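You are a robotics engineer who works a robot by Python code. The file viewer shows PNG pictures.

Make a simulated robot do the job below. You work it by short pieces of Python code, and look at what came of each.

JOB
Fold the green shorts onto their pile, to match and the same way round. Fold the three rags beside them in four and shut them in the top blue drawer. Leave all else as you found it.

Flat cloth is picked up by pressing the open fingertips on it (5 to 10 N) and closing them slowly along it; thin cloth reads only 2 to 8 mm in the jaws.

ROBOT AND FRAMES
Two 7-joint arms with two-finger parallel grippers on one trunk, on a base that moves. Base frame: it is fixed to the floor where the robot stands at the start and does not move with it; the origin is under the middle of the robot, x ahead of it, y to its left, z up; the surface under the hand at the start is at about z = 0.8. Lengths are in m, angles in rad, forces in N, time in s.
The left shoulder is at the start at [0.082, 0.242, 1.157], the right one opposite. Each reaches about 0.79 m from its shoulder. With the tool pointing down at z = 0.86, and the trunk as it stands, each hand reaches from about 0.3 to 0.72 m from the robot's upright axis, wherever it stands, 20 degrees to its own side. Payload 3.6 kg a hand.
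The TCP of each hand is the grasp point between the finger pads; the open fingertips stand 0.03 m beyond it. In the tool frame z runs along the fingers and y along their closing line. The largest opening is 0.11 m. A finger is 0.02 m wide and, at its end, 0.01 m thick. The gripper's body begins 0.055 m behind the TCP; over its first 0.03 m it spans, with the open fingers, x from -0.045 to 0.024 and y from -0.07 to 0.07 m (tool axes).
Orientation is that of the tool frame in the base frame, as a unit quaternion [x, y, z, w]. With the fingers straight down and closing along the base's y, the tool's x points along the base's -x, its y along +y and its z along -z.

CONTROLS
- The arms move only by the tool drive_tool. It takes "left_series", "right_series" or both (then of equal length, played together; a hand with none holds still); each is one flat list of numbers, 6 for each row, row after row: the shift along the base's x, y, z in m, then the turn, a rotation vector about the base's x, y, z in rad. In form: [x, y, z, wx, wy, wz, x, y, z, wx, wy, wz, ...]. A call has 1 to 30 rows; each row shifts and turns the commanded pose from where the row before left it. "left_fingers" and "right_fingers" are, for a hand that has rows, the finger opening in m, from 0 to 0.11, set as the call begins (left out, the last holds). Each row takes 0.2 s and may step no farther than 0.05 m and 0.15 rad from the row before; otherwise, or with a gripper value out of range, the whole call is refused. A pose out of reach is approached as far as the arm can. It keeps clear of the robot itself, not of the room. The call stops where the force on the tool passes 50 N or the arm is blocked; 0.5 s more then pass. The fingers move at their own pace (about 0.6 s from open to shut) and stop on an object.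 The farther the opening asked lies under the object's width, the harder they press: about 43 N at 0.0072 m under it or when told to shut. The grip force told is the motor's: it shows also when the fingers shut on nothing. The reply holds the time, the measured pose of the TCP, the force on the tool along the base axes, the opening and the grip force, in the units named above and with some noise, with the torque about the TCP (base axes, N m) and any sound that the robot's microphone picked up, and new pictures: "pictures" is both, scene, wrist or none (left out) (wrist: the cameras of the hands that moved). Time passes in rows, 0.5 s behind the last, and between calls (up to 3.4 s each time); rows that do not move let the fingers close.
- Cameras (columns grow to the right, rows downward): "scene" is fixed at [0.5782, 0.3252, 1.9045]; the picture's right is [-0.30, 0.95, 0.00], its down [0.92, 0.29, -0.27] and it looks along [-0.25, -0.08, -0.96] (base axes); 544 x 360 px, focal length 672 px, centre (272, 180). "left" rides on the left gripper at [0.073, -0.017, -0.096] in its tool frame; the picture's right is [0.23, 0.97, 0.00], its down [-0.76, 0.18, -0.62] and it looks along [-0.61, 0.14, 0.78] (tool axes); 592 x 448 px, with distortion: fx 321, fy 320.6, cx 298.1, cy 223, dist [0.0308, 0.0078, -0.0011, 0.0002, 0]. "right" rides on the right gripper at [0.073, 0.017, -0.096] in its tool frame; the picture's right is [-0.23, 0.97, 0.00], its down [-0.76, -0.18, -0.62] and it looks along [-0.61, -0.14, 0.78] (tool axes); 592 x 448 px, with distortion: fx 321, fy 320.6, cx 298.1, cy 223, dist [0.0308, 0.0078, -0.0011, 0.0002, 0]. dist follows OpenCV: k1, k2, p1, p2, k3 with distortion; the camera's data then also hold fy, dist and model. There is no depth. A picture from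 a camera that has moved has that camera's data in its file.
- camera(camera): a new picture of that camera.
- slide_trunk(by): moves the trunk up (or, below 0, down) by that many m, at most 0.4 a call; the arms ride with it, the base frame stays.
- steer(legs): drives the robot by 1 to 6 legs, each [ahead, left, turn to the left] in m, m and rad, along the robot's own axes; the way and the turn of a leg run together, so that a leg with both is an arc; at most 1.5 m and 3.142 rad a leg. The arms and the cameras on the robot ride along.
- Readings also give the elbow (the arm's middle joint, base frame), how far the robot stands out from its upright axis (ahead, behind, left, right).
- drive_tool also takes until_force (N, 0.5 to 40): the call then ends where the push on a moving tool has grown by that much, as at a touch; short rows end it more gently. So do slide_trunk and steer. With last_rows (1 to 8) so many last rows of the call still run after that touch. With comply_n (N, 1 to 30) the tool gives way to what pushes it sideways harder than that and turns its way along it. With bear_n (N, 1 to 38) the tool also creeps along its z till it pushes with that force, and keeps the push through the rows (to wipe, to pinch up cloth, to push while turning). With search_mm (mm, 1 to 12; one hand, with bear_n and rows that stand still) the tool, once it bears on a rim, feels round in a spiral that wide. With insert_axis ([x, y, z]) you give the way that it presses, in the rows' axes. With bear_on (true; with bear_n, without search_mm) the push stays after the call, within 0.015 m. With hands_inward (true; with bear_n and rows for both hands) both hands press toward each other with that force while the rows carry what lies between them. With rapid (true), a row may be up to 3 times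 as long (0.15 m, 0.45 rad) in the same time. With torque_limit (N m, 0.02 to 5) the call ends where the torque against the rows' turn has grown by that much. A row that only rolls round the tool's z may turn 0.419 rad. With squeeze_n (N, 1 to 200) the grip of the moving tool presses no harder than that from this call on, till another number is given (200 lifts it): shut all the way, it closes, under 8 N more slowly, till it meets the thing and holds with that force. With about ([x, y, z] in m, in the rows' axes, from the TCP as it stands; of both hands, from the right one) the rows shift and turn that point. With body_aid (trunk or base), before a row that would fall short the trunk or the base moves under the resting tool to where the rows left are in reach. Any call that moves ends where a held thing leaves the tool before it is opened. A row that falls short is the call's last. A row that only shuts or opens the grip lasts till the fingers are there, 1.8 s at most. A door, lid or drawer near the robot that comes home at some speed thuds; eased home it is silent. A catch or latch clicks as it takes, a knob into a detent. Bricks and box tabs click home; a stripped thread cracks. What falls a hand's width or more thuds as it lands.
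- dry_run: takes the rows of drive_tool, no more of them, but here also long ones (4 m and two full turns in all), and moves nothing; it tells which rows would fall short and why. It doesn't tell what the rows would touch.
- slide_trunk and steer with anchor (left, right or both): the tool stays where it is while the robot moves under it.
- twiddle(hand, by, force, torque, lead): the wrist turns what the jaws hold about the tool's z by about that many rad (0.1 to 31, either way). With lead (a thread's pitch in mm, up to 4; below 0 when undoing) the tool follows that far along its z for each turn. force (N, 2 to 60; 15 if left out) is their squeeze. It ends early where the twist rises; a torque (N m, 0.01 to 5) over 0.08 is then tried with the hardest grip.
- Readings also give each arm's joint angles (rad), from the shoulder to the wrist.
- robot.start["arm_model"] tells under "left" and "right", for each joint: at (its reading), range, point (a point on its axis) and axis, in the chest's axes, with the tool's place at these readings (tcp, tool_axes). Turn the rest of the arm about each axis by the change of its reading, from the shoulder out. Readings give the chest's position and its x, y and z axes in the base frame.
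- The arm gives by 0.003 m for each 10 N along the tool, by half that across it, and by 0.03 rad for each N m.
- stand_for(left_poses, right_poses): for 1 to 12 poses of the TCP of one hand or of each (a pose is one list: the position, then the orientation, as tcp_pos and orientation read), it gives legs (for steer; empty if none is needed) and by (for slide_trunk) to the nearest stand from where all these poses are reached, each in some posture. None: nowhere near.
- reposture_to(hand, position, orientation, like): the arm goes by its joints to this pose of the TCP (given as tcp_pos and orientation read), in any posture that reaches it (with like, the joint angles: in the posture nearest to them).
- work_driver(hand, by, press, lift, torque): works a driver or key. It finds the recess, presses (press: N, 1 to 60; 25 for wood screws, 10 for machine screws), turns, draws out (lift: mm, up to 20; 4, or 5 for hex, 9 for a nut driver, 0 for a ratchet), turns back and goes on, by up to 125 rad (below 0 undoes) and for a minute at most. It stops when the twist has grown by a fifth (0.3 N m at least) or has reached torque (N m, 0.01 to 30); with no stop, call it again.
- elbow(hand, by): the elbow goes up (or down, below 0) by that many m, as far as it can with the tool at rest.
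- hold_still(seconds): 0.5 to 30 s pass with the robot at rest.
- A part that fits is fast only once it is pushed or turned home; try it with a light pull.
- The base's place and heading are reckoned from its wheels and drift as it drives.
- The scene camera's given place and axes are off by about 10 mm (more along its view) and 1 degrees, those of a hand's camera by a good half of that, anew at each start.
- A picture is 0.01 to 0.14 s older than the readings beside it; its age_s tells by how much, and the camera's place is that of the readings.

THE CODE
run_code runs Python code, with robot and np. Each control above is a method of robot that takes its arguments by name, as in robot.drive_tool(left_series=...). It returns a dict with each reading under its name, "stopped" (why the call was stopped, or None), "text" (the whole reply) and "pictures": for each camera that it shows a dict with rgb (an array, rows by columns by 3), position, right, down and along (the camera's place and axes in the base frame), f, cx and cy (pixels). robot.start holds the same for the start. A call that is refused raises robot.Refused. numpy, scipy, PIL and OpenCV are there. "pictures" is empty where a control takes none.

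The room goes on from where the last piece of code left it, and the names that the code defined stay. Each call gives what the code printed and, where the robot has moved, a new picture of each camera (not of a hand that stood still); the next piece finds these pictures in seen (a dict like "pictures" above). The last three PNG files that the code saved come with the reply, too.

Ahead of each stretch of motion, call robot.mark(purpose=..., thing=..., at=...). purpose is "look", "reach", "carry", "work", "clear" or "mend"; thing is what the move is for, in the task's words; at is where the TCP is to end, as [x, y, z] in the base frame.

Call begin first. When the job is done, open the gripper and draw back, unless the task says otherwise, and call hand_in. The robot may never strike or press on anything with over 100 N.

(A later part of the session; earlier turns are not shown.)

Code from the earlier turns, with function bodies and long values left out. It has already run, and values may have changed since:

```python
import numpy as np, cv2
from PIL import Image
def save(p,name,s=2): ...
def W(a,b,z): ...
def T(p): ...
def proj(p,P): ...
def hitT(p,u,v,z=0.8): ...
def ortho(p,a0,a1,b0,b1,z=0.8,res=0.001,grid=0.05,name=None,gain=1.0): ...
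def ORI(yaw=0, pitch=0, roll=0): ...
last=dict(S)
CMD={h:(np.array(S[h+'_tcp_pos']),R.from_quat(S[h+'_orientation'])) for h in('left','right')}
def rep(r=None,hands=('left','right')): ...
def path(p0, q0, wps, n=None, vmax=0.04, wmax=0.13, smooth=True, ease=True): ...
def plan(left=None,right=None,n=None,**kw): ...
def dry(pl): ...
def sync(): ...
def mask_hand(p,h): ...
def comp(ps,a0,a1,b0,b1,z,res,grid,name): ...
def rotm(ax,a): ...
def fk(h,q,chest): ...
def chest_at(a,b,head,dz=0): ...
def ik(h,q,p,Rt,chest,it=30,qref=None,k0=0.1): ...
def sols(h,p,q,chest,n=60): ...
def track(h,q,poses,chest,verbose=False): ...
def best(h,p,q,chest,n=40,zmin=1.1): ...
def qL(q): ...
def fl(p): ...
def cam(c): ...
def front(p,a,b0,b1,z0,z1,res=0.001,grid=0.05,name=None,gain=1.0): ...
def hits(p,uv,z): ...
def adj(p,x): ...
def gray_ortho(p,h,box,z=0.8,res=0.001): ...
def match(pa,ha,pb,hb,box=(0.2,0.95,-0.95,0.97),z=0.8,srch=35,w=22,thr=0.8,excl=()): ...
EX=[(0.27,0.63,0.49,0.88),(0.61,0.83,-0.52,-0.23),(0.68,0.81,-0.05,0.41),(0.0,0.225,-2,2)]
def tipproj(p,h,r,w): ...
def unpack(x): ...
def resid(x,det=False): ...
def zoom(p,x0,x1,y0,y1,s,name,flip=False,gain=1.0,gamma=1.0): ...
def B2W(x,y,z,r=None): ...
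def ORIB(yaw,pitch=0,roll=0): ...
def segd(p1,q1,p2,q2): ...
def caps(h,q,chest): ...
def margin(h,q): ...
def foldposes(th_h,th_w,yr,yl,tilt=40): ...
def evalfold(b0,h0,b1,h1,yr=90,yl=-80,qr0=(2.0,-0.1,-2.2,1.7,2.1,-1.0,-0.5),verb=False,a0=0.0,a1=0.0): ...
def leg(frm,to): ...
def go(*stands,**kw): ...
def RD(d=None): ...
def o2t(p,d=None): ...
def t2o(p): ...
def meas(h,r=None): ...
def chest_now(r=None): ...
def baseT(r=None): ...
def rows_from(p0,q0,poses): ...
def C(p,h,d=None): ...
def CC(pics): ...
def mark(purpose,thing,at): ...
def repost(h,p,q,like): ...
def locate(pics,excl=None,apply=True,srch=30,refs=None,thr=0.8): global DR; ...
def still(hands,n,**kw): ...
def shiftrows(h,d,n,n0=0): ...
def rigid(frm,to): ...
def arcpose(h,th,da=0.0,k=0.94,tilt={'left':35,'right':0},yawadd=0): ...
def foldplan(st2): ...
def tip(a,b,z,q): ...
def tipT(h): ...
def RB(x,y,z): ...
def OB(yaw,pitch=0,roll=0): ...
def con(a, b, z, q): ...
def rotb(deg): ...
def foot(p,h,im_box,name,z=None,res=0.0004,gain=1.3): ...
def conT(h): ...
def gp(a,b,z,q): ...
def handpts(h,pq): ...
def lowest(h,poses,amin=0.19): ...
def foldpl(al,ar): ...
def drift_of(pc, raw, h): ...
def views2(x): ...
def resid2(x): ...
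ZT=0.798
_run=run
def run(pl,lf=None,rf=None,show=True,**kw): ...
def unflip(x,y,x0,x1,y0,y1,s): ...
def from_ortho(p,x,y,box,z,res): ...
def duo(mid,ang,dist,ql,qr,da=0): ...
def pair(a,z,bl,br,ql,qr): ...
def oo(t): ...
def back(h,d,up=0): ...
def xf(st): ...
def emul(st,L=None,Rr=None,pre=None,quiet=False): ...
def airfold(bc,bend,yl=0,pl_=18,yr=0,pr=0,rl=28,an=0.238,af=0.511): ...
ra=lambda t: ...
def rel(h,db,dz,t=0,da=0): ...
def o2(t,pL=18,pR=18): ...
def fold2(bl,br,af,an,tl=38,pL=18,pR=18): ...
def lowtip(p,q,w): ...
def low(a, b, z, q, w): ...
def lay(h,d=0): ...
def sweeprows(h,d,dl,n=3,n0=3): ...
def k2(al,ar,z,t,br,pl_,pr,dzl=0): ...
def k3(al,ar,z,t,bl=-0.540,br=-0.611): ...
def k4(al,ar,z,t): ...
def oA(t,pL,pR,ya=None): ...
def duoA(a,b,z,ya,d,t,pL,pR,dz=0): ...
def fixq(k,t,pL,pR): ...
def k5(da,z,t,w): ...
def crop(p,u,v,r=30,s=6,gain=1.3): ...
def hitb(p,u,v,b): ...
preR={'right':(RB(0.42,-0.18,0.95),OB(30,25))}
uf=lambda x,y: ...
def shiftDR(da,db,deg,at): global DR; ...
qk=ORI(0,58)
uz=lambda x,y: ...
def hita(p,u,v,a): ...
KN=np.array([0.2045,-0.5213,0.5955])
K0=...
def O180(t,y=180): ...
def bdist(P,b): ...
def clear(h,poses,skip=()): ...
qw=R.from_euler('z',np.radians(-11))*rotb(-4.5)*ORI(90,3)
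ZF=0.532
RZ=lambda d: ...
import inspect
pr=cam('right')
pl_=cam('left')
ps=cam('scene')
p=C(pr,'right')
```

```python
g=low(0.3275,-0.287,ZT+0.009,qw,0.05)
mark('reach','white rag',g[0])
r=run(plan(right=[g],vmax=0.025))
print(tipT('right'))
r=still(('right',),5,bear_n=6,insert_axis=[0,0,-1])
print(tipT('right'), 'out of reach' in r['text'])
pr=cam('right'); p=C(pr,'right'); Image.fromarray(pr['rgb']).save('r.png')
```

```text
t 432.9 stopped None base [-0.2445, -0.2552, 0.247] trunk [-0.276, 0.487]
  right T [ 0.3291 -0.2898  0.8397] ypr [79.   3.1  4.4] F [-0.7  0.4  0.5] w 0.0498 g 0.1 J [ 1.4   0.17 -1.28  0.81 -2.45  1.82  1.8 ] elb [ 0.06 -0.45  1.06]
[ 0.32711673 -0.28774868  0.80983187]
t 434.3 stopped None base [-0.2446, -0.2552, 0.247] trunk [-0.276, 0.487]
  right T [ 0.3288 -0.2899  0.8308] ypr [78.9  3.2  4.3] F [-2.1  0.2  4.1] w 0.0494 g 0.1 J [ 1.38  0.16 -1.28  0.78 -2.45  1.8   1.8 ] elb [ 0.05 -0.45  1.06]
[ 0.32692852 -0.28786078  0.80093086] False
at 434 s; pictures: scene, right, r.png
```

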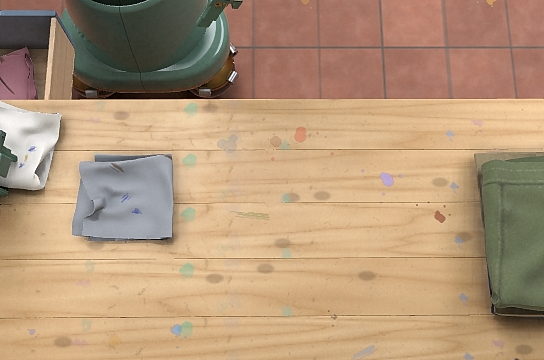

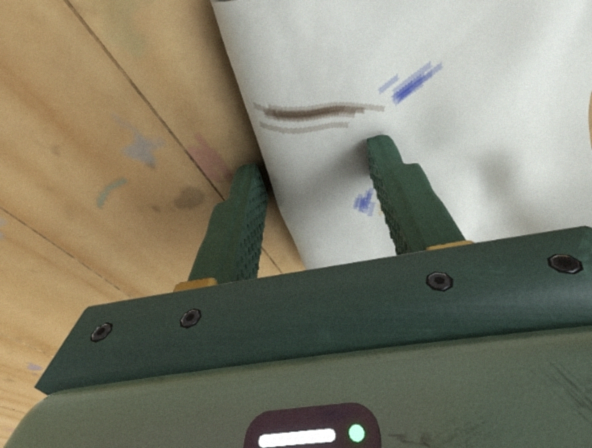

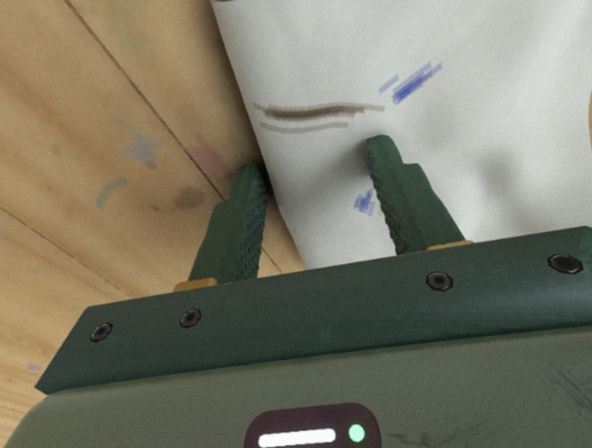

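```python
d=-0.016*np.array([np.cos(np.radians(-11)),np.sin(np.radians(-11))])
mark('work','white rag',CMD['right'][0]+W(d[0],d[1],0))
r=run({'right':sweeprows('right',W(d[0],d[1],0),[0,0,0],4,3)},rf=0.0,bear_n=6,insert_axis=[0,0,-1],squeeze_n=35)
print(tipT('right'), 'out of reach' in r['text'])
```

```text
t 436.0 stopped None base [-0.2445, -0.2552, 0.247] trunk [-0.276, 0.487]
  right T [ 0.3137 -0.2864  0.8314] ypr [78.9  3.1  4.7] F [-0.1  0.8  9. ] w 0.0046 g 30.9 J [ 1.36  0.21 -1.29  0.91 -2.46  1.82  1.86] elb [ 0.05 -0.47  1.05]
[ 0.31162439 -0.28430843  0.80154553] False
at 436 s; pictures: scene, right
```

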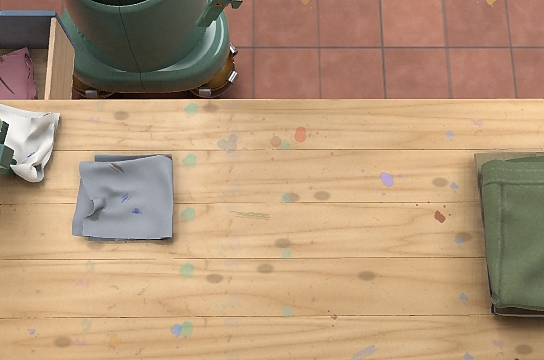

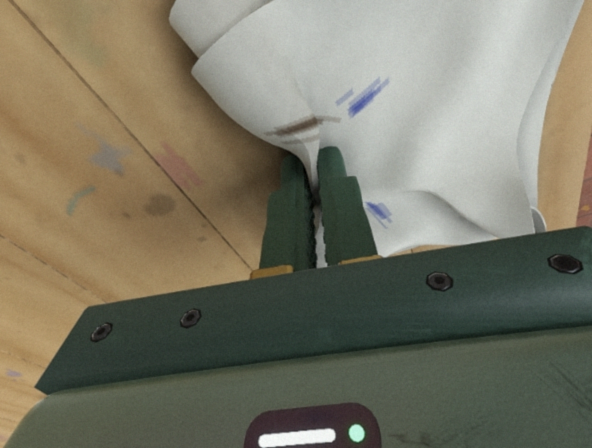

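```python
q1=ORI(85,0)
w=[tip(0.305,-0.284,0.84,qw),tip(0.275,-0.28,0.90,ORI(80,1)),tip(0.25,-0.285,0.96,q1)]
mark('carry','white rag',w[-1][0])
r=run(plan(right=w,vmax=0.022))
pl_=cam('left'); Image.fromarray(pl_['rgb']).resize((1184,896),Image.BICUBIC).save('l.png')
```

```text
t 438.6 stopped None base [-0.2446, -0.2552, 0.247] trunk [-0.277, 0.486]
  right T [ 0.2498 -0.2859  0.9867] ypr [84.7 -0.1  0.1] F [-0.   0.5  0. ] w 0.0034 g 42.9 J [ 1.62  0.42 -1.35  1.52 -2.44  2.16  1.99] elb [ 0.05 -0.53  1.13]
at 439 s; pictures: scene, right, l.png
```

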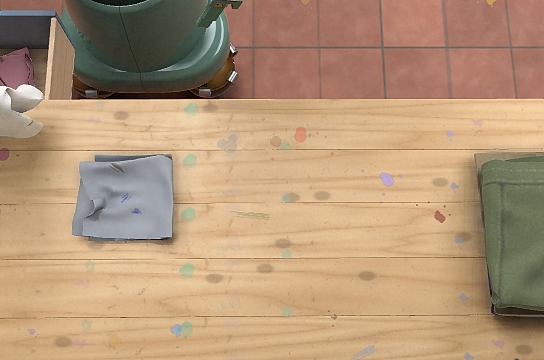

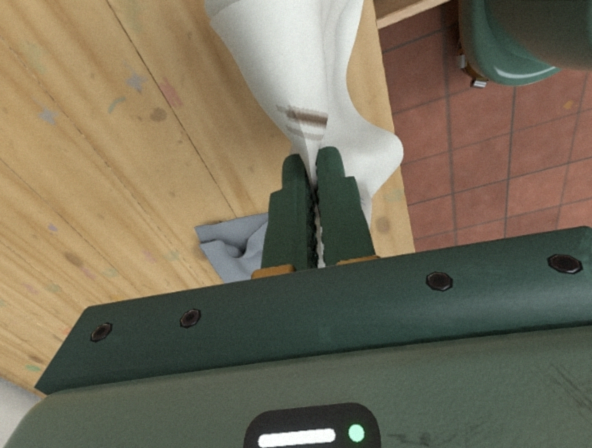

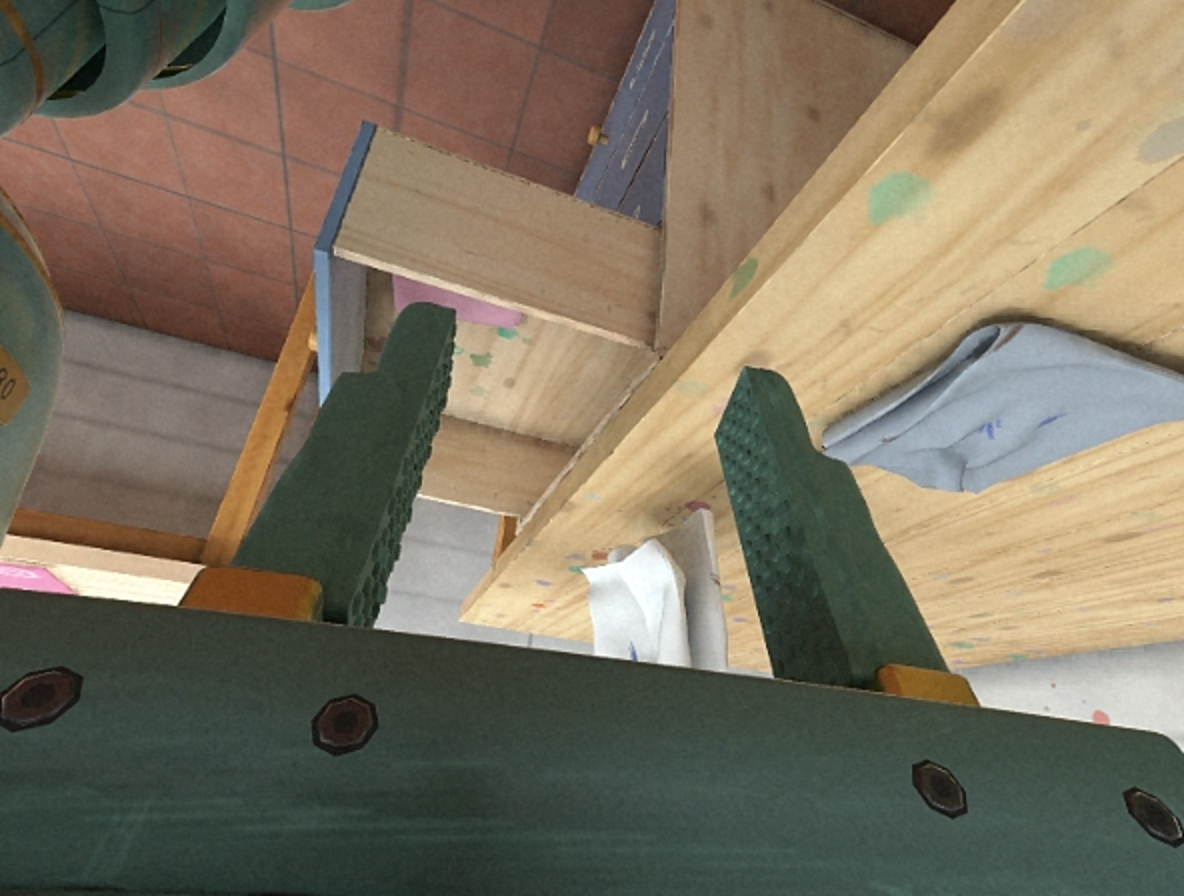

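```python
ps=seen['scene']; 
zoom(pl_,260,400,230,345,7,'l.png',gain=0.9)
zoom(ps,0,100,40,180,7,'s.png',gain=0.9)
pL=C(pl_,'left'); pS=C(ps,'scene')
for uv in ((352,255),(327,270),(292,285),(305,275),(357,290)):
    print(uv,[hitb(pL,*uv,b) for b in (-0.22,-0.28,-0.35)])
print(tipT('right'))
```

```text
(352, 255) [array([ 0.257, -0.22 ,  0.836]), array([ 0.29 , -0.28 ,  0.808]), array([ 0.328, -0.35 ,  0.774])]
(327, 270) [array([ 0.22 , -0.22 ,  0.866]), array([ 0.247, -0.28 ,  0.842]), array([ 0.278, -0.35 ,  0.814])]
(292, 285) [array([ 0.173, -0.22 ,  0.896]), array([ 0.192, -0.28 ,  0.876]), array([ 0.215, -0.35 ,  0.854])]
(305, 275) [array([ 0.189, -0.22 ,  0.879]), array([ 0.211, -0.28 ,  0.857]), array([ 0.236, -0.35 ,  0.832])]
(357, 290) [array([ 0.265, -0.22 ,  0.885]), array([ 0.299, -0.28 ,  0.864]), array([ 0.338, -0.35 ,  0.84 ])]
[ 0.24979519 -0.28596633  0.95670006]
at 439 s; pictures: l.png, s.png
```

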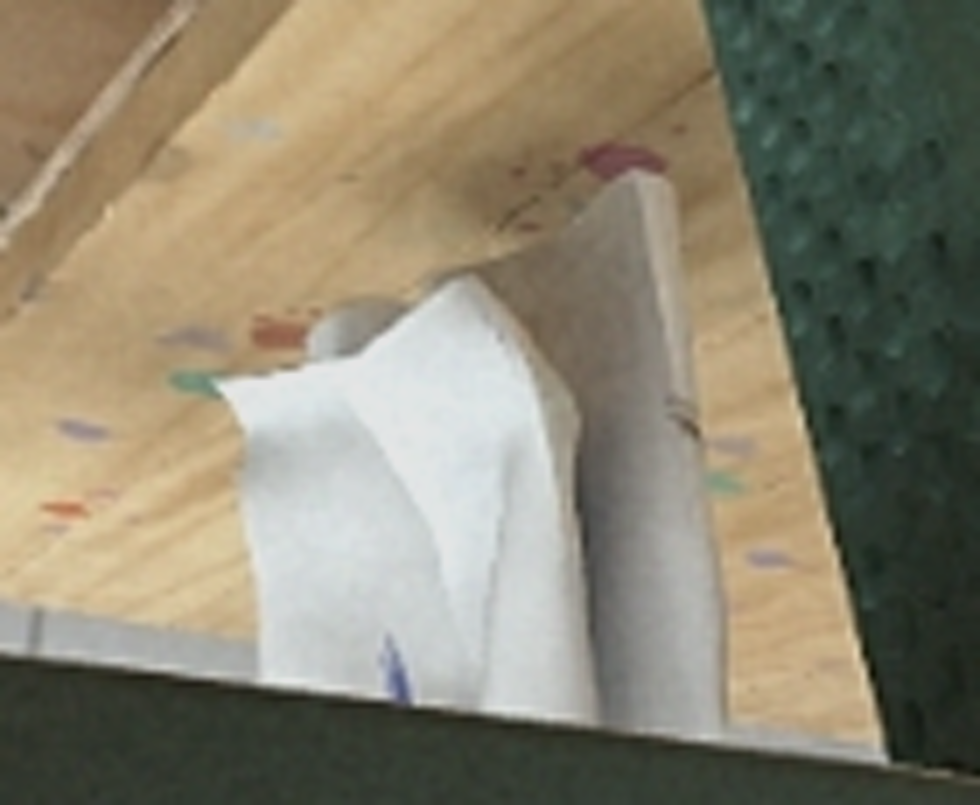

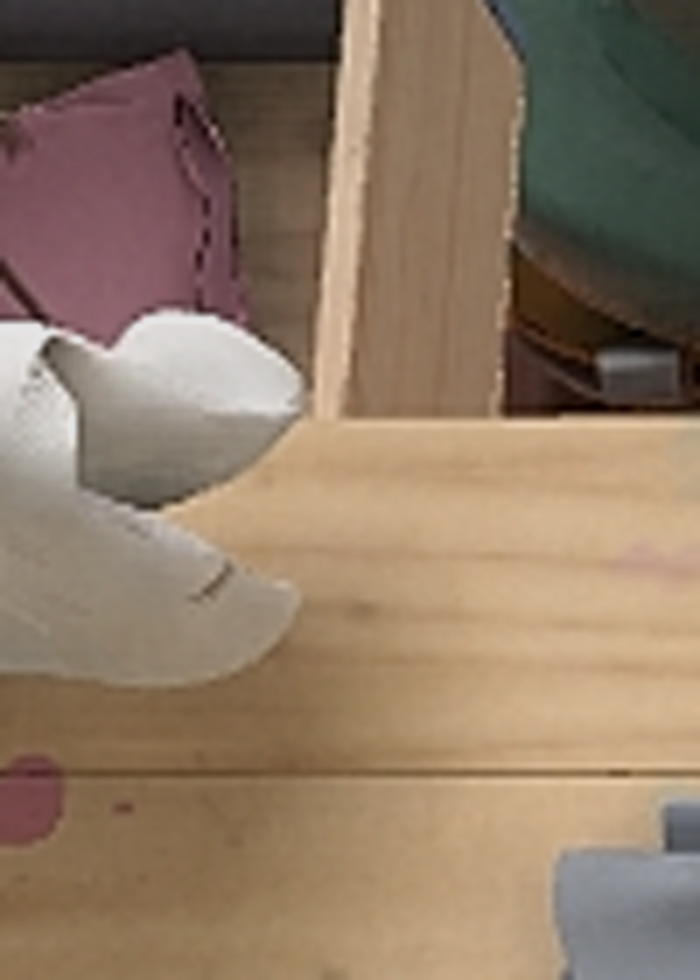

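```python
w1=[tip(0.13,-0.40,0.955,ORI(118,0)),tip(0.06,-0.60,0.89,ORI(165,0)),tip(0.055,-0.675,0.80,O180(0)),tip(0.055,-0.685,0.72,O180(0)),tip(0.055,-0.70,0.685,O180(0))]
pl1=plan(right=w1,vmax=0.035,wmax=0.11)
print(len(pl1['right']))
r=dry(pl1); 
clear('right',pl1['right'],skip=('floor',))
w2=[tip(0.057,-0.665,0.635,O180(-8)),tip(0.06,-0.62,0.585,O180(-20)),tip(0.06,-0.575,ZF+0.015,O180(-33))]
ps2=path(*pl1['right'][-1],w2,vmax=0.018)
clear('right',pl1['right']+ps2,skip=('floor',))
r=robot.dry_run(right_series=rows_from(*CMD['right'],pl1['right'][::2]+[pl1['right'][-1]]+ps2[::2]+[ps2[-1]])); print(r['text'][:400])
print(T(O180(-33).apply([0,0,1])))
```

```text
21
every row is in reach
{'table/hand': (0.035, 20)} J [ 1.24  1.42 -1.89  1.62 -1.96  0.89  0.06]
{'table/hand': (0.031, 27), 'front/arm': (0.048, 33), 'front/hand': (0.048, 33)} J [ 1.07  0.62 -2.17  1.35 -2.76  1.35  1.01]
every row is in reach
[ 0.         -0.54463904 -0.83867057]
at 440 s; pictures: scene
```

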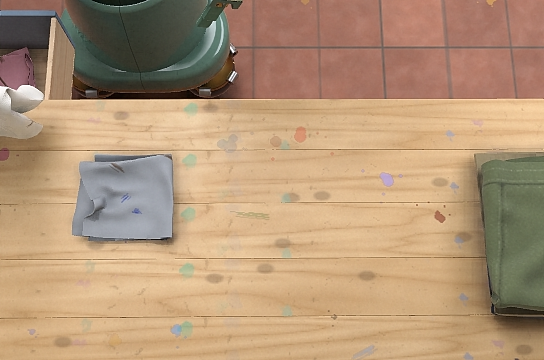

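```python
mark('carry','white rag',w1[-1][0])
r=run(pl1)
print(tipT('right'))
pl_=cam('left'); Image.fromarray(pl_['rgb']).resize((1184,896),Image.BICUBIC).save('l.png')
```

```text
t 444.4 stopped None base [-0.2446, -0.2552, 0.247] trunk [-0.277, 0.486]
  right T [ 0.054  -0.6989  0.7148] ypr [-179.8    0.1   -0.4] F [-0.3  0.7  0. ] w 0.0034 g 42.4 J [ 1.08  1.43 -1.71  1.62 -1.98  0.92  0.03] elb [-0.2  -0.72  1.11]
[ 0.05397258 -0.69866514  0.6848006 ]
at 445 s; pictures: scene, right, l.png
```

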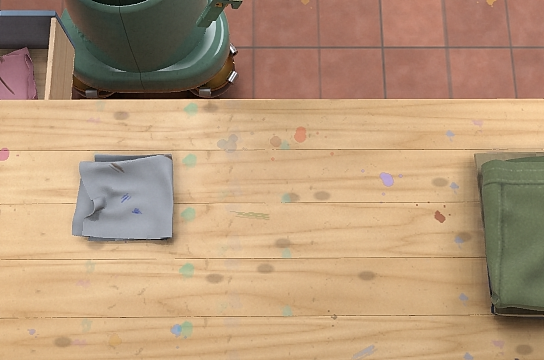

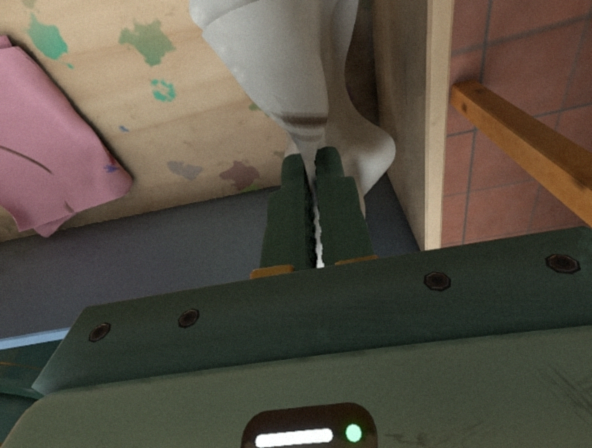

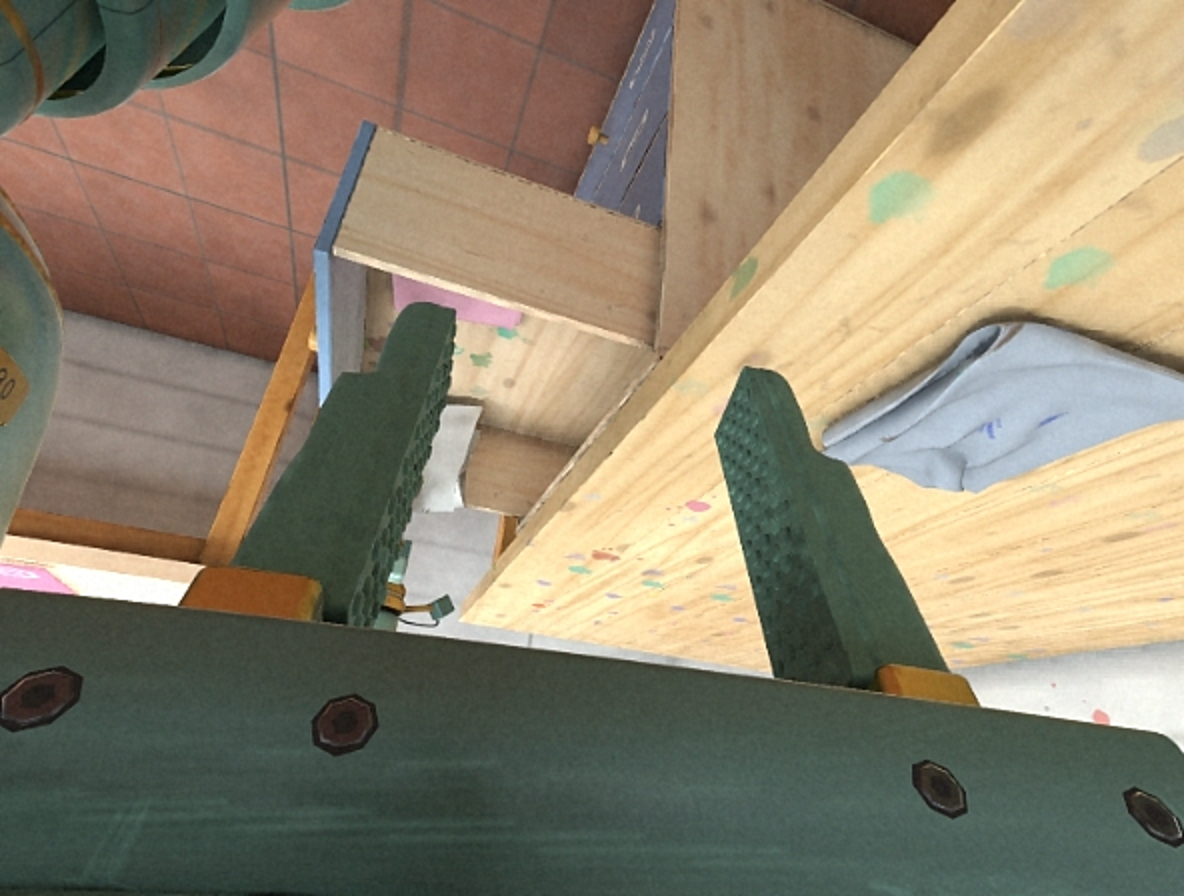

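```python
w2=[tip(0.055,-0.70,0.664,O180(0)),tip(0.056,-0.66,0.638,O180(-8)),tip(0.058,-0.612,0.588,O180(-20)),tip(0.06,-0.568,ZF+0.017,O180(-33))]
pl2=plan(right=w2,vmax=0.016,wmax=0.1)
clear('right',pl2['right'],skip=('floor',))
mark('carry','white rag',w2[-1][0])
r=run(pl2)
print(tipT('right'),len(pl2['right']))
pl_=cam('left'); zoom(pl_,160,320,100,270,6,'l.png',gain=1.0)
```

```text
{'table/hand': (0.032, 8), 'front/arm': (0.048, 14), 'front/hand': (0.049, 14)} J [ 1.07  0.62 -2.17  1.36 -2.77  1.37  1.01]
t 448.8 stopped None base [-0.2445, -0.2551, 0.247] trunk [-0.277, 0.486]
  right T [ 0.0603 -0.5513  0.5743] ypr [-179.7    0.    32.9] F [-0.2  0.9  0.1] w 0.0034 g 42.7 J [ 1.    0.65 -2.03  1.36 -2.86  1.43  0.93] elb [-0.06 -0.59  0.97]
[ 0.06036897 -0.56757856  0.54910761] 15
at 449 s; pictures: scene, right, l.png
```

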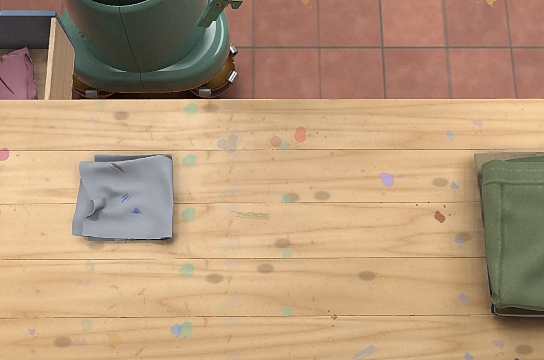

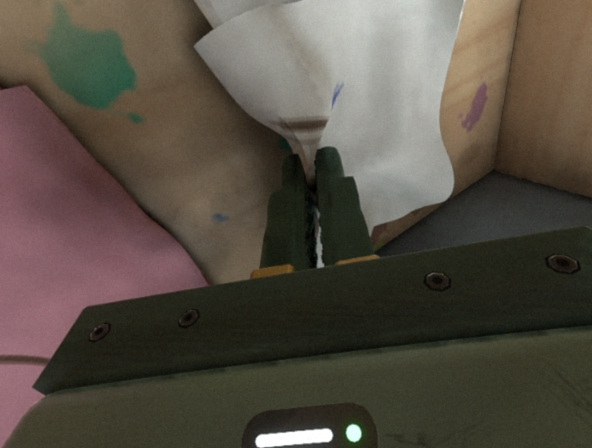

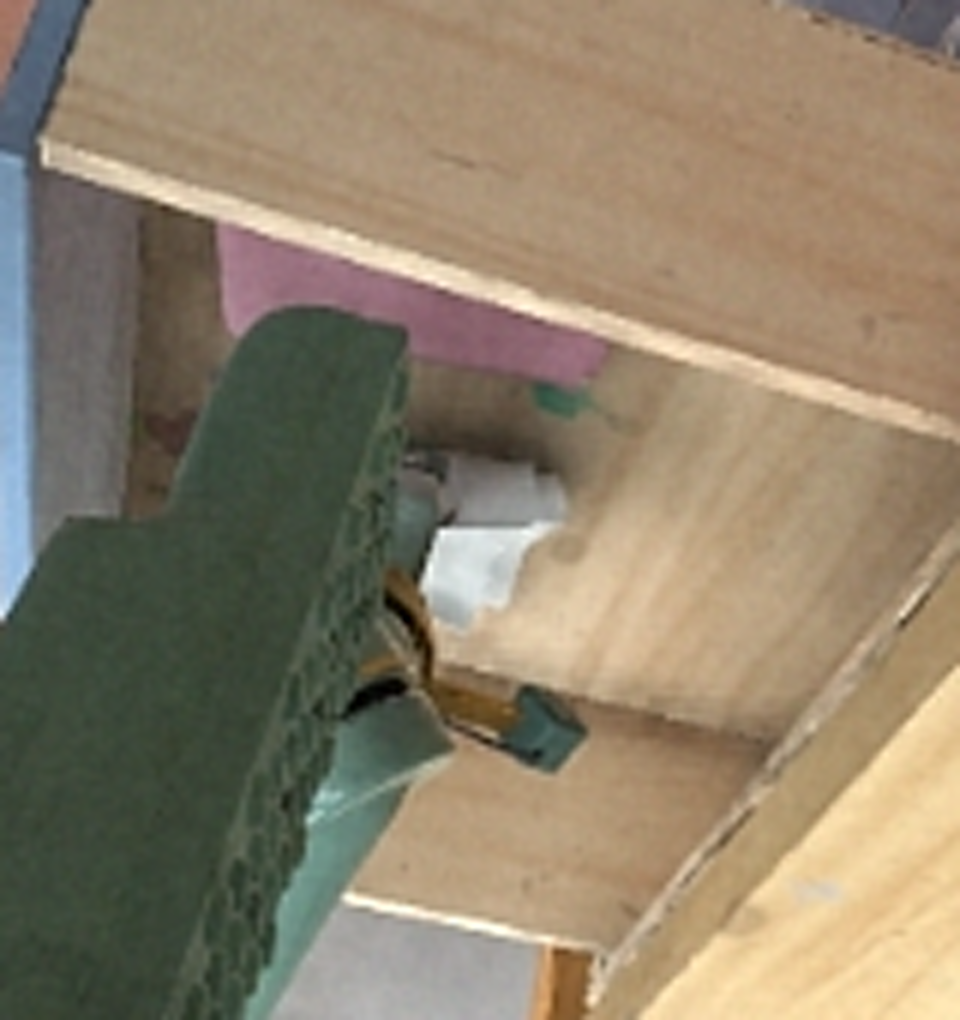

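```python
pr=seen['right']; p0=C(pr,'right'); P0,Q0_=meas('right')
def vcam(pose,p=p0,frm=(P0,Q0_)):
    q=dict(p); Rr=pose[1]*frm[1].inv()
    q['position']=pose[0]+Rr.apply(np.asarray(p['position'])-frm[0])
    for k in('right','down','along'): q[k]=Rr.apply(p[k])
    return q
crn=[W(a,b,ZF+0.005) for a,b in((-0.03,-0.55),(0.15,-0.55),(0.15,-0.72),(-0.03,-0.72))]
for nm,ps_ in (('A',tip(0.07,-0.52,0.70,O180(-20))),('B',tip(0.07,-0.53,0.72,O180(-20,150))),('C',tip(0.07,-0.54,0.75,O180(-20,130))),('D',tip(0.09,-0.52,0.86,O180(-15,150))),('E',tip(0.07,-0.54,0.72,rotb(10)*O180(-20))),('F',tip(0.08,-0.56,0.74,rotb(10)*O180(-20,160)))):
    print(nm,np.round(proj(vcam(ps_),np.array(crn))).astype(int).tolist())
foot(p0,'right',(-0.06,0.2,-0.77,-0.45),'f.png',z=ZF+0.006,res=0.0005,gain=1.5);
```

```text
A [[304, 179], [247, -35], [454, -108], [442, 121]]
B [[341, 170], [205, 33], [349, -161], [459, 43]]
C [[360, 158], [207, 86], [274, -119], [440, -1]]
D [[334, 136], [239, 34], [341, -99], [425, 41]]
E [[294, 208], [230, 26], [407, -37], [426, 152]]
F [[324, 217], [218, 85], [358, -38], [441, 124]]
at 449 s; pictures: f.png
```

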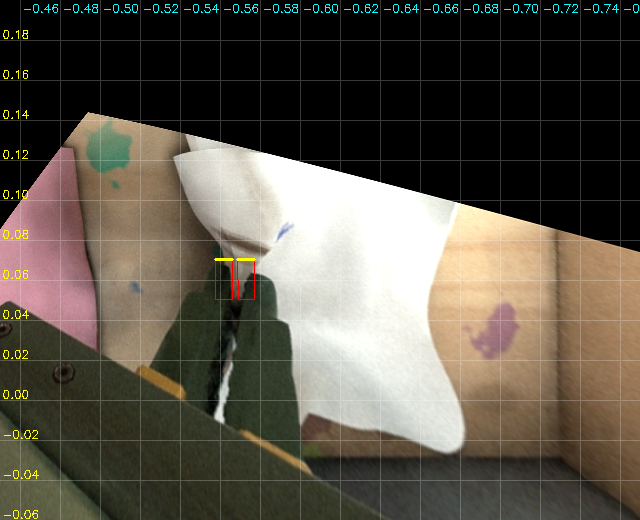

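```python
w3=[back('right',0.006,0.008),back('right',0.05,0.012)]
ex=tip(0.075,-0.585,0.745,rotb(10)*O180(-22,160))
plx=path(*w3[-1],[tip(0.066,-0.55,0.66,O180(-28,172)),ex],vmax=0.035)
print(np.round(proj(vcam(ex),np.array(crn))).astype(int).tolist())
clear('right',w3+plx,skip=('floor',))
r=robot.dry_run(right_series=rows_from(*CMD['right'],w3+plx)); print(r['text'][:400])
```

```text
[[300, 230], [190, 102], [324, -15], [412, 138]]
{'table/hand': (0.026, 3), 'front/arm': (0.048, 0), 'front/hand': (0.055, 1)} J [ 1.8   1.1  -2.5   2.16 -2.83  1.42  1.4 ]
every row is in reach
at 449 s; pictures: scene
```

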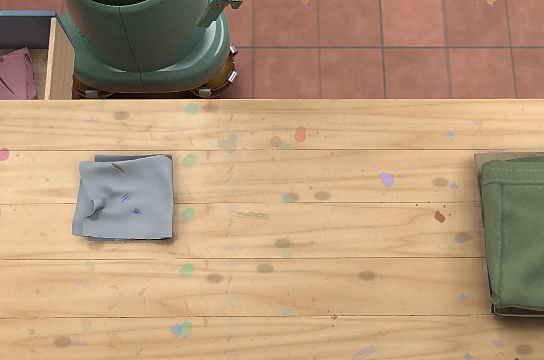

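```python
mark('clear','white rag',ex[0])
p_,q_=CMD['right']
rows=[(p_+np.array([0,0,0.002]),q_),(p_+np.array([0,0,0.004]),q_),back('right',0.004,0.007),back('right',0.015,0.009),back('right',0.032,0.011),back('right',0.05,0.012)]
r=run({'right':rows+plx},rf=0.03,squeeze_n=200)
pr=cam('right'); p=C(pr,'right'); ortho(p,-0.07,0.22,-0.78,-0.42,z=ZF+0.004,res=0.0005,grid=0.02,name='f.png',gain=1.2);
```

```text
t 452.5 stopped None base [-0.2446, -0.2552, 0.247] trunk [-0.277, 0.486]
  right T [ 0.0709 -0.5741  0.7722] ypr [160.3 -16.8  17.6] F [-0.9  0.9  0. ] w 0.0306 g 0.1 J [ 1.72  1.14 -2.39  2.16 -2.86  1.47  1.33] elb [-0.11 -0.7   1.14]
at 453 s; pictures: scene, right, f.png
```

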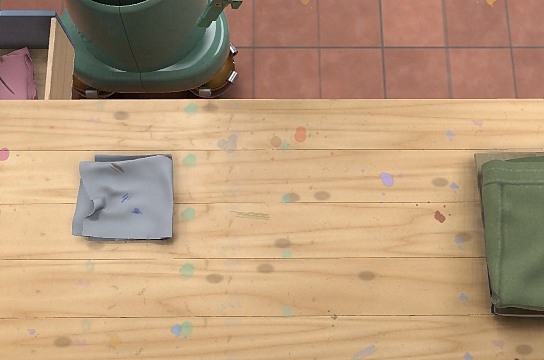

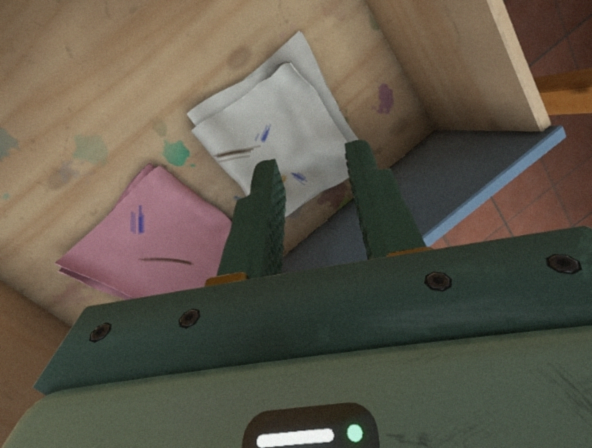

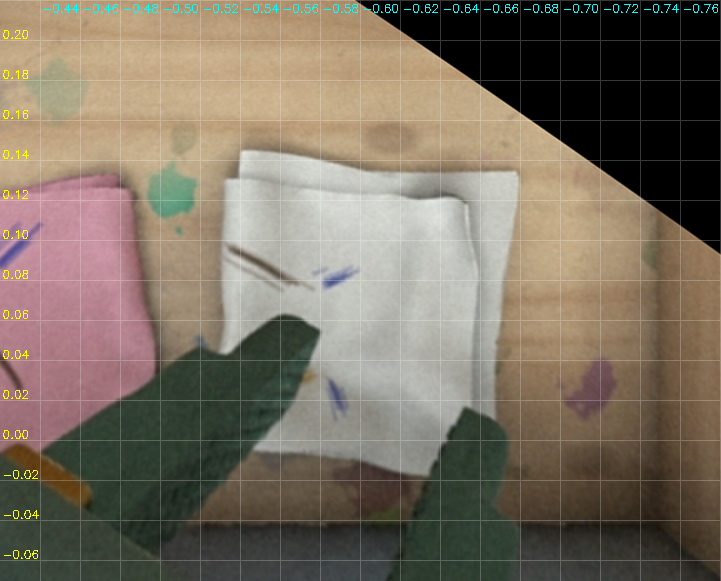

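```python
ps=cam('scene'); pS=C(ps,'scene')
ortho(pS,0.24,0.50,-0.22,0.06,z=ZT+0.005,res=0.0004,grid=0.02,name='s.png',gain=1.1)
print(preR, baseT())
print(last['text'][-900:])
```

```text
{'right': (array([ 0.53478055, -0.64404003,  0.95      ]), Rotation.from_matrix(array([[-0.61025678, -0.73932946,  0.28456741],
                            [-0.67006005,  0.67334385,  0.31245413],
                            [-0.42261826,  0.        , -0.90630779]])))} (np.float64(-0.29041749107366105), np.float64(-0.1860342856429402), np.float64(0.5460100730713544))
]
left_orientation: [0.545, 0.813, -0.117, 0.172]
left_ft_force: [0.3, -0.2, 1.2]
left_moment: [0.09, 0.05, 0.0]
left_width: 0.0604
left_gripper_force: 0.1
left_joint angles: [1.361, 1.311, -1.237, 2.325, 2.084, -1.463, -0.04]
left_elbow: [-0.197, 0.312, 1.13]
right_tcp_pos: [0.1979, -0.5474, 0.7722]
right_orientation: [0.975, -0.074, 0.136, 0.159]
right_ft_force: [-1.1, 0.6, 0.0]
right_moment: [-0.07, -0.13, 0.03]
right_width: 0.0306
right_gripper_force: 0.1
right_joint angles: [1.716, 1.145, -2.389, 2.157, -2.857, 1.471, 1.332]
right_elbow: [0.1041, -0.6989, 1.136]
right joints allow a turn about the tool's z of: [1.571, -4.363]
trunk travel left (down, up): [-0.277, 0.486]
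robot x, y, heading: [-0.2446, -0.2552, 0.247]
stands out: [0.43, 0.32, 0.6, 0.59]
chest position: [-0.1836, -0.2373, 1.1636]
chest axes: [[0.9554, 0.2418, -0.1693], [-0.2454, 0.9694, 0.0], [0.1641, 0.0415, 0.9856]]
at 453 s; pictures: s.png
```

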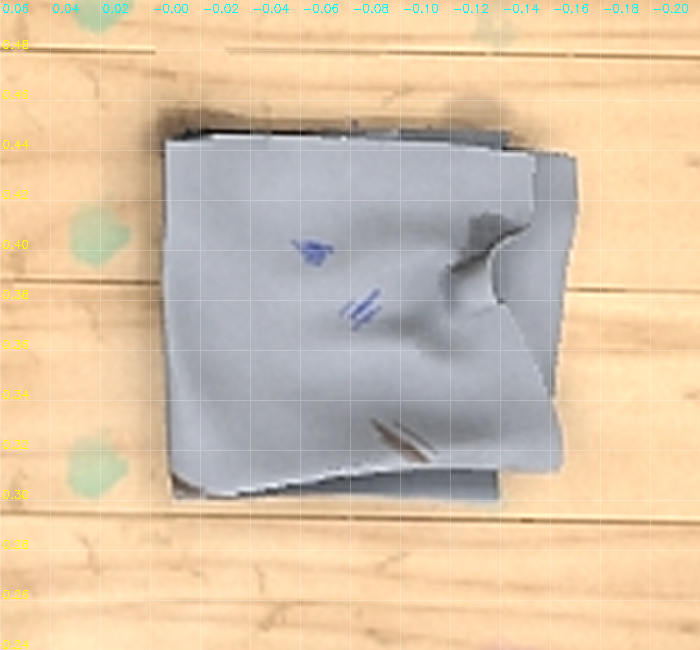

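```python
qg=O180(-4.5)
HG=tip(0.374,-0.028,0.885,qg); GG=tip(0.374,-0.028,ZT-0.004,qg)
lay=[tip(0.33,-0.05,0.97,O180(0)),tip(0.12,-0.35,0.96,O180(0)),tip(0.06,-0.60,0.88,O180(0)),tip(0.06,-0.68,0.69,O180(0)),tip(0.06,-0.64,0.645,O180(-8)),tip(0.06,-0.535,0.555,O180(-33)),tip(0.07,-0.55,0.745,rotb(10)*O180(-22,160))]
for st in ((-0.21,0.05,0),(-0.22,0.0,0),(-0.24,0.06,0),(-0.22,0.03,-10),(-0.25,0.05,-12),(-0.22,-0.03,0)):
    f=xf(st)
    pre=[tip(0.07,-0.52,0.86,O180(-10,170))]
    ps_=pre+[f(x) for x in [HG,GG]+lay]
    r=robot.dry_run(right_series=rows_from(*CMD['right'],ps_)); print(st,r['text'][:300])
print(np.round(T(qk.apply([0,0,1])),3), K0, KN)
```

```text
(-0.21, 0.05, 0) right hand would fall short: row 10 (row 10: joint 3, 5 at its end (1 is at the shoulder); short by 0.125 m and 0.314 rad; another posture of the arm reaches the last pose; with body_aid the robot looks for a place from which the rows are in reach)
(-0.22, 0.0, 0) right hand would fall short: row 10 (row 10: joint 3, 5 at its end (1 is at the shoulder); short by 0.133 m and 0.332 rad; another posture of the arm reaches the last pose; with body_aid the robot looks for a place from which the rows are in reach)
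(-0.24, 0.06, 0) every row is in reach
(-0.22, 0.03, -10) right hand would fall short: row 3 (row 3: joint 2 at its end (1 is at the shoulder); short by 0.023 m and 0.0 rad; another posture of the arm reaches the last pose; with body_aid the robot looks for a place from which the rows are in reach)
(-0.25, 0.05, -12) right hand would fall short: row 2, 3, 4, 7 (row 2: joint 2 at its end (1 is at the shoulder); short by 0.024 m and 0.017 rad; another posture of the arm reaches the last pose; with body_aid the robot looks for a place from which the rows are in reach)
(-0.22, -0.03, 0) right hand would fall short: row 10 (row 10: joint 3, 5 at its end (1 is at the shoulder); short by 0.146 m and 0.367 rad; another posture of the arm reaches the last pose; with body_aid the robot looks for a place from which the rows are in reach)
[ 0.848  0.    -0.53 ] [ 0.21839274 -0.52055488  0.58709048] [ 0.2045 -0.5213  0.5955]
at 453 s; pictures: scene
```

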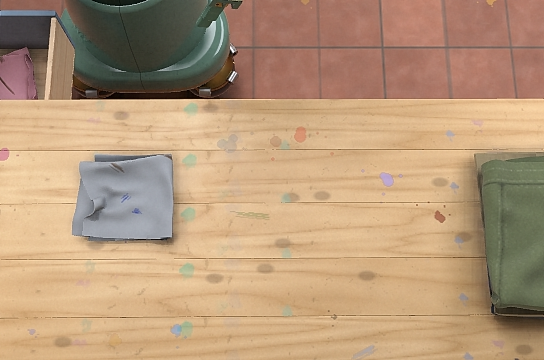

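```python
lay=lay[:-1]
for st in ((-0.235,0.05,0),):
  f=xf(st)
  pre=[tip(0.07,-0.52,0.86,O180(-10,170))]
  for psi in (130,90,50,20):
    for l1,l2 in ((20,50),(35,55)):
      for bb in (-0.45,-0.58):
        sh=[tip(0.06,-0.52,0.73,O180(-12,140)),tip(-0.09,bb,0.74,rotb(l1)*ORI(psi,0)),tip(-0.075,bb,0.635,rotb(l1)*ORI(psi,0)),tip(0.08,bb,0.625,rotb((l1+l2)/2)*ORI(psi,0)),tip(0.228,bb,0.62,rotb(l2)*ORI(psi,0))]
        ps_=pre+[f(x) for x in [GG,lay[0],lay[2],lay[3],lay[5]]+sh]
        try:
            r=robot.dry_run(right_series=rows_from(*CMD['right'],ps_)); print(st,psi,l1,l2,bb,r['text'][:150])
        except robot.Refused as e: print(psi,l1,bb,e)
```

```text
(-0.235, 0.05, 0) 130 20 50 -0.45 right hand would fall short: row 9, 10, 11 (row 9: joint 2, 3 at its end (1 is at the shoulder); short by 0.048 m and 0.0 rad; another posture of the 
(-0.235, 0.05, 0) 130 20 50 -0.58 right hand would fall short: row 11 (row 11: joint 1, 2, 3 at its end (1 is at the shoulder); short by 0.132 m and 0.244 rad; another posture of the a
(-0.235, 0.05, 0) 130 35 55 -0.45 right hand would fall short: row 9, 10, 11 (row 9: joint 3 at its end (1 is at the shoulder); short by 0.105 m and 0.0 rad; another posture of the arm
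(-0.235, 0.05, 0) 130 35 55 -0.58 every row is in reach
(-0.235, 0.05, 0) 90 20 50 -0.45 right hand would fall short: row 9, 10, 11 (row 9: joint 2, 3 at its end (1 is at the shoulder); short by 0.048 m and 0.0 rad; another posture of the 
(-0.235, 0.05, 0) 90 20 50 -0.58 right hand would fall short: row 11 (row 11: joint 1, 2, 3 at its end (1 is at the shoulder); short by 0.132 m and 0.244 rad; another posture of the a
(-0.235, 0.05, 0) 90 35 55 -0.45 right hand would fall short: row 9, 10, 11 (row 9: joint 2, 3 at its end (1 is at the shoulder); short by 0.082 m and 0.0 rad; another posture of the 
(-0.235, 0.05, 0) 90 35 55 -0.58 right hand would fall short: row 11 (row 11: joint 1, 2, 3 at its end (1 is at the shoulder); short by 0.129 m and 0.157 rad; another posture of the a
(-0.235, 0.05, 0) 50 20 50 -0.45 right hand would fall short: row 9, 10, 11 (row 9: joint 2, 3 at its end (1 is at the shoulder); short by 0.048 m and 0.0 rad; another posture of the 
(-0.235, 0.05, 0) 50 20 50 -0.58 right hand would fall short: row 11 (row 11: joint 1, 2, 3 at its end (1 is at the shoulder); short by 0.132 m and 0.244 rad; another posture of the a
(-0.235, 0.05, 0) 50 35 55 -0.45 every row is in reach
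(-0.235, 0.05, 0) 50 35 55 -0.58 right hand would fall short: row 11 (row 11: joint 1, 2, 3 at its end (1 is at the shoulder); short by 0.129 m and 0.157 rad; another posture of the a
(-0.235, 0.05, 0) 20 20 50 -0.45 right hand would fall short: row 9, 10, 11 (row 9: joint 2, 3 at its end (1 is at the shoulder); short by 0.048 m and 0.0 rad; another posture of the 
(-0.235, 0.05, 0) 20 20 50 -0.58 right hand would fall short: row 11 (row 11: joint 1, 2, 3 at its end (1 is at the shoulder); short by 0.132 m and 0.244 rad; another posture of the a
(-0.235, 0.05, 0) 20 35 55 -0.45 right hand would fall short: row 9, 10, 11 (row 9: joint 2, 3 at its end (1 is at the shoulder); short by 0.082 m and 0.0 rad; another posture of the 
(-0.235, 0.05, 0) 20 35 55 -0.58 right hand would fall short: row 11 (row 11: joint 1, 2, 3 at its end (1 is at the shoulder); short by 0.129 m and 0.157 rad; another posture of the a
at 453 s; pictures: scene
```

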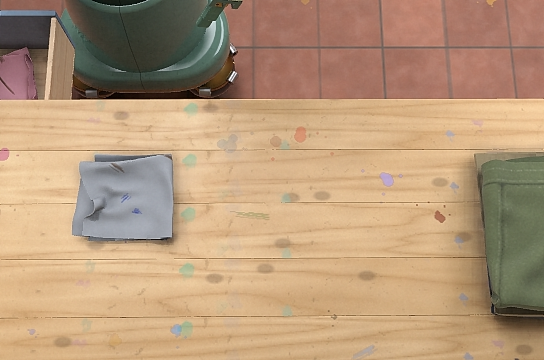

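```python
ST=(-0.225,0.05,0); f=xf(ST)
HG=tip(0.374,-0.028,0.885,qg)
w=[tip(0.075,-0.545,0.86,rotb(3)*O180(-14,168)),tip(0.17,-0.42,0.90,O180(-8,175)),f(HG)]
pl=plan(right=w,vmax=0.045,wmax=0.12)
r=dry(pl); clear('right',pl['right'],skip=('floor',))
print(T(f(HG)[0]))
```

```text
every row is in reach
{} J [ 1.77  0.15 -1.84  1.05 -1.99  1.7   0.36]
[ 0.30927618 -0.25596889  0.91490752]
at 453 s; pictures: scene
```

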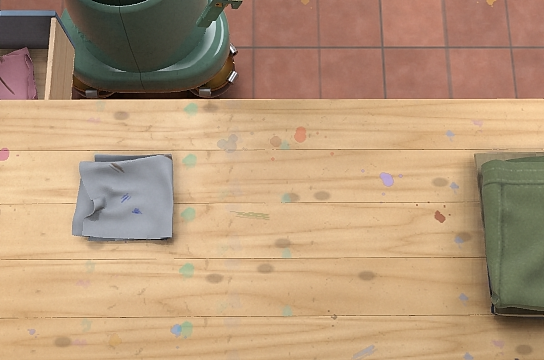

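```python
mark('reach','grey rag',HG[0])
r=run(pl,rf=0.05)
r=go(ST)
print(tipT('right'))
pr=cam('right'); pl_=cam('left'); ps=cam('scene')
locate({'right':pr,'left':pl_},excl=[(0.27,0.48,-0.20,0.03)] if False else None,apply=False)
print(EX)
Image.fromarray(pl_['rgb']).save('l.png')
```

```text
t 455.6 stopped None base [-0.2446, -0.2552, 0.247] trunk [-0.277, 0.486]
  right T [ 0.3091 -0.2561  0.9154] ypr [-179.    -0.     4.2] F [-1.   0.8  0.1] w 0.0505 g 0.1 J [ 1.78  0.16 -1.85  1.06 -1.96  1.69  0.37] elb [ 0.07 -0.45  1.16]
legs [[0.067, 0.236, -0.01]] base [-0.224  0.057  0.145]
t 457.9 stopped None base [-0.2368, -0.0037, 0.24] trunk [-0.277, 0.486]
  left T [0.1517 0.2892 0.9651] ypr [-81.7  24.   -0.2] F [ 0.1 -0.3  0.7] w 0.0604 g 0.1 J [ 1.36  1.31 -1.24  2.33  2.08 -1.46 -0.04] elb [-0.01  0.59  1.13]
  right T [ 0.374  -0.0233  0.9148] ypr [-179.6   -0.3    4.2] F [-0.7  0.4  0.4] w 0.0505 g 0.1 J [ 1.78  0.16 -1.85  1.06 -1.97  1.68  0.37] elb [ 0.15 -0.22  1.16]
[ 0.37418721 -0.02546366  0.88488068]
n 132 inl 107 shift [0.0083 0.0017 0.    ] deg -0.18 at [0.38 0.09 0.  ]
   right 32 [0.0121 0.0016 0.    ]
   left 100 [0.0078 0.0013 0.    ]
[(0.27, 0.63, 0.49, 0.88), (0.61, 0.83, -0.52, -0.23), (0.68, 0.81, -0.05, 0.41), (0.0, 0.225, -2, 2)]
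at 458 s; pictures: scene, right, left, l.png
```

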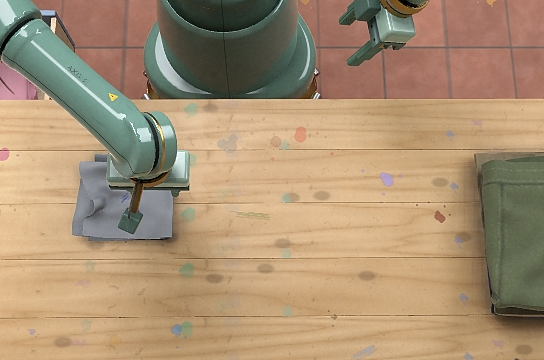

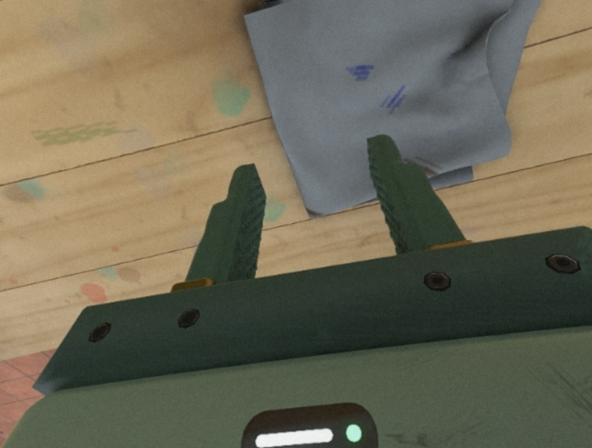

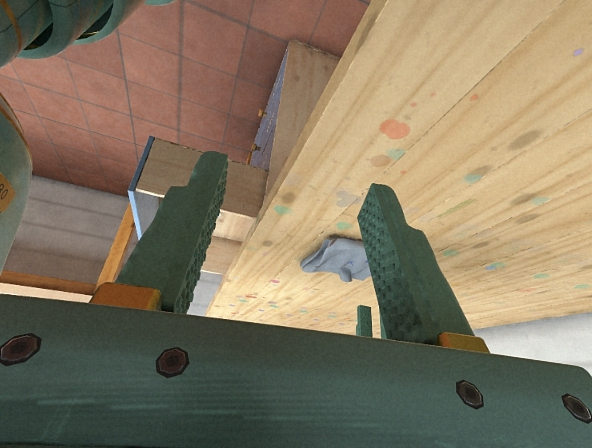

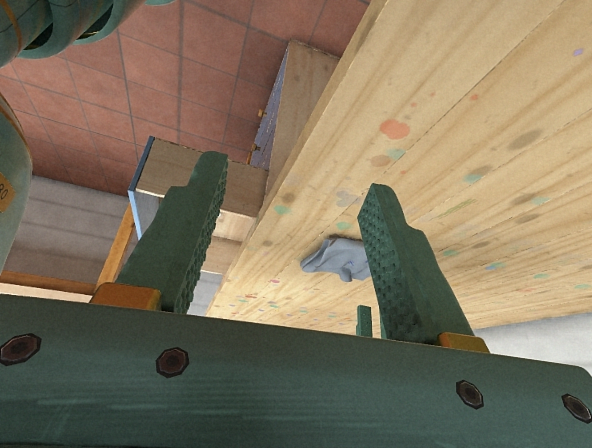

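```python
p=C(pr,'right')
print('edge', [hitT(p,u,v,ZT) for u,v in ((2,361),(25,357),(48,352))])
pL=C(pl_,'left')
print('edge L', [hitT(pL,u,v,ZT) for u,v in ((386,2),(300,160),(250,245),(212,312))])
locate({'right':pr,'left':pl_},apply=True)
p=C(pr,'right'); pL=C(pl_,'left')
print('edge', [hitT(p,u,v,ZT) for u,v in ((2,361),(25,357),(48,352))])
foot(p,'right',(0.26,0.48,-0.19,0.05),'f.png',res=0.0004,gain=1.5); print(tipT('right'))
ortho(pL,-0.10,0.30,-0.80,-0.22,z=0.664,res=0.001,grid=0.02,name='l.png');
```

```text
edge [array([0.1857, 0.3624, 0.798 ]), array([0.1836, 0.3375, 0.798 ]), array([0.1832, 0.3109, 0.798 ])]
edge L [array([0.194 , 0.2936, 0.798 ]), array([0.1975, 0.131 , 0.798 ]), array([ 0.1974, -0.1182,  0.798 ]), array([ 0.2021, -0.7358,  0.798 ])]
n 132 inl 107 shift [0.0083 0.0017 0.    ] deg -0.18 at [0.38 0.09 0.  ]
   right 32 [0.0121 0.0016 0.    ]
   left 100 [0.0078 0.0013 0.    ]
DR [0.0126 0.0115 0.0605] base [-0.215  0.06  -0.032]
edge [array([0.1949, 0.3647, 0.798 ]), array([0.1927, 0.3398, 0.798 ]), array([0.1922, 0.3132, 0.798 ])]
[ 0.38215728 -0.02375831  0.88488068]
at 458 s; pictures: f.png, l.png
```

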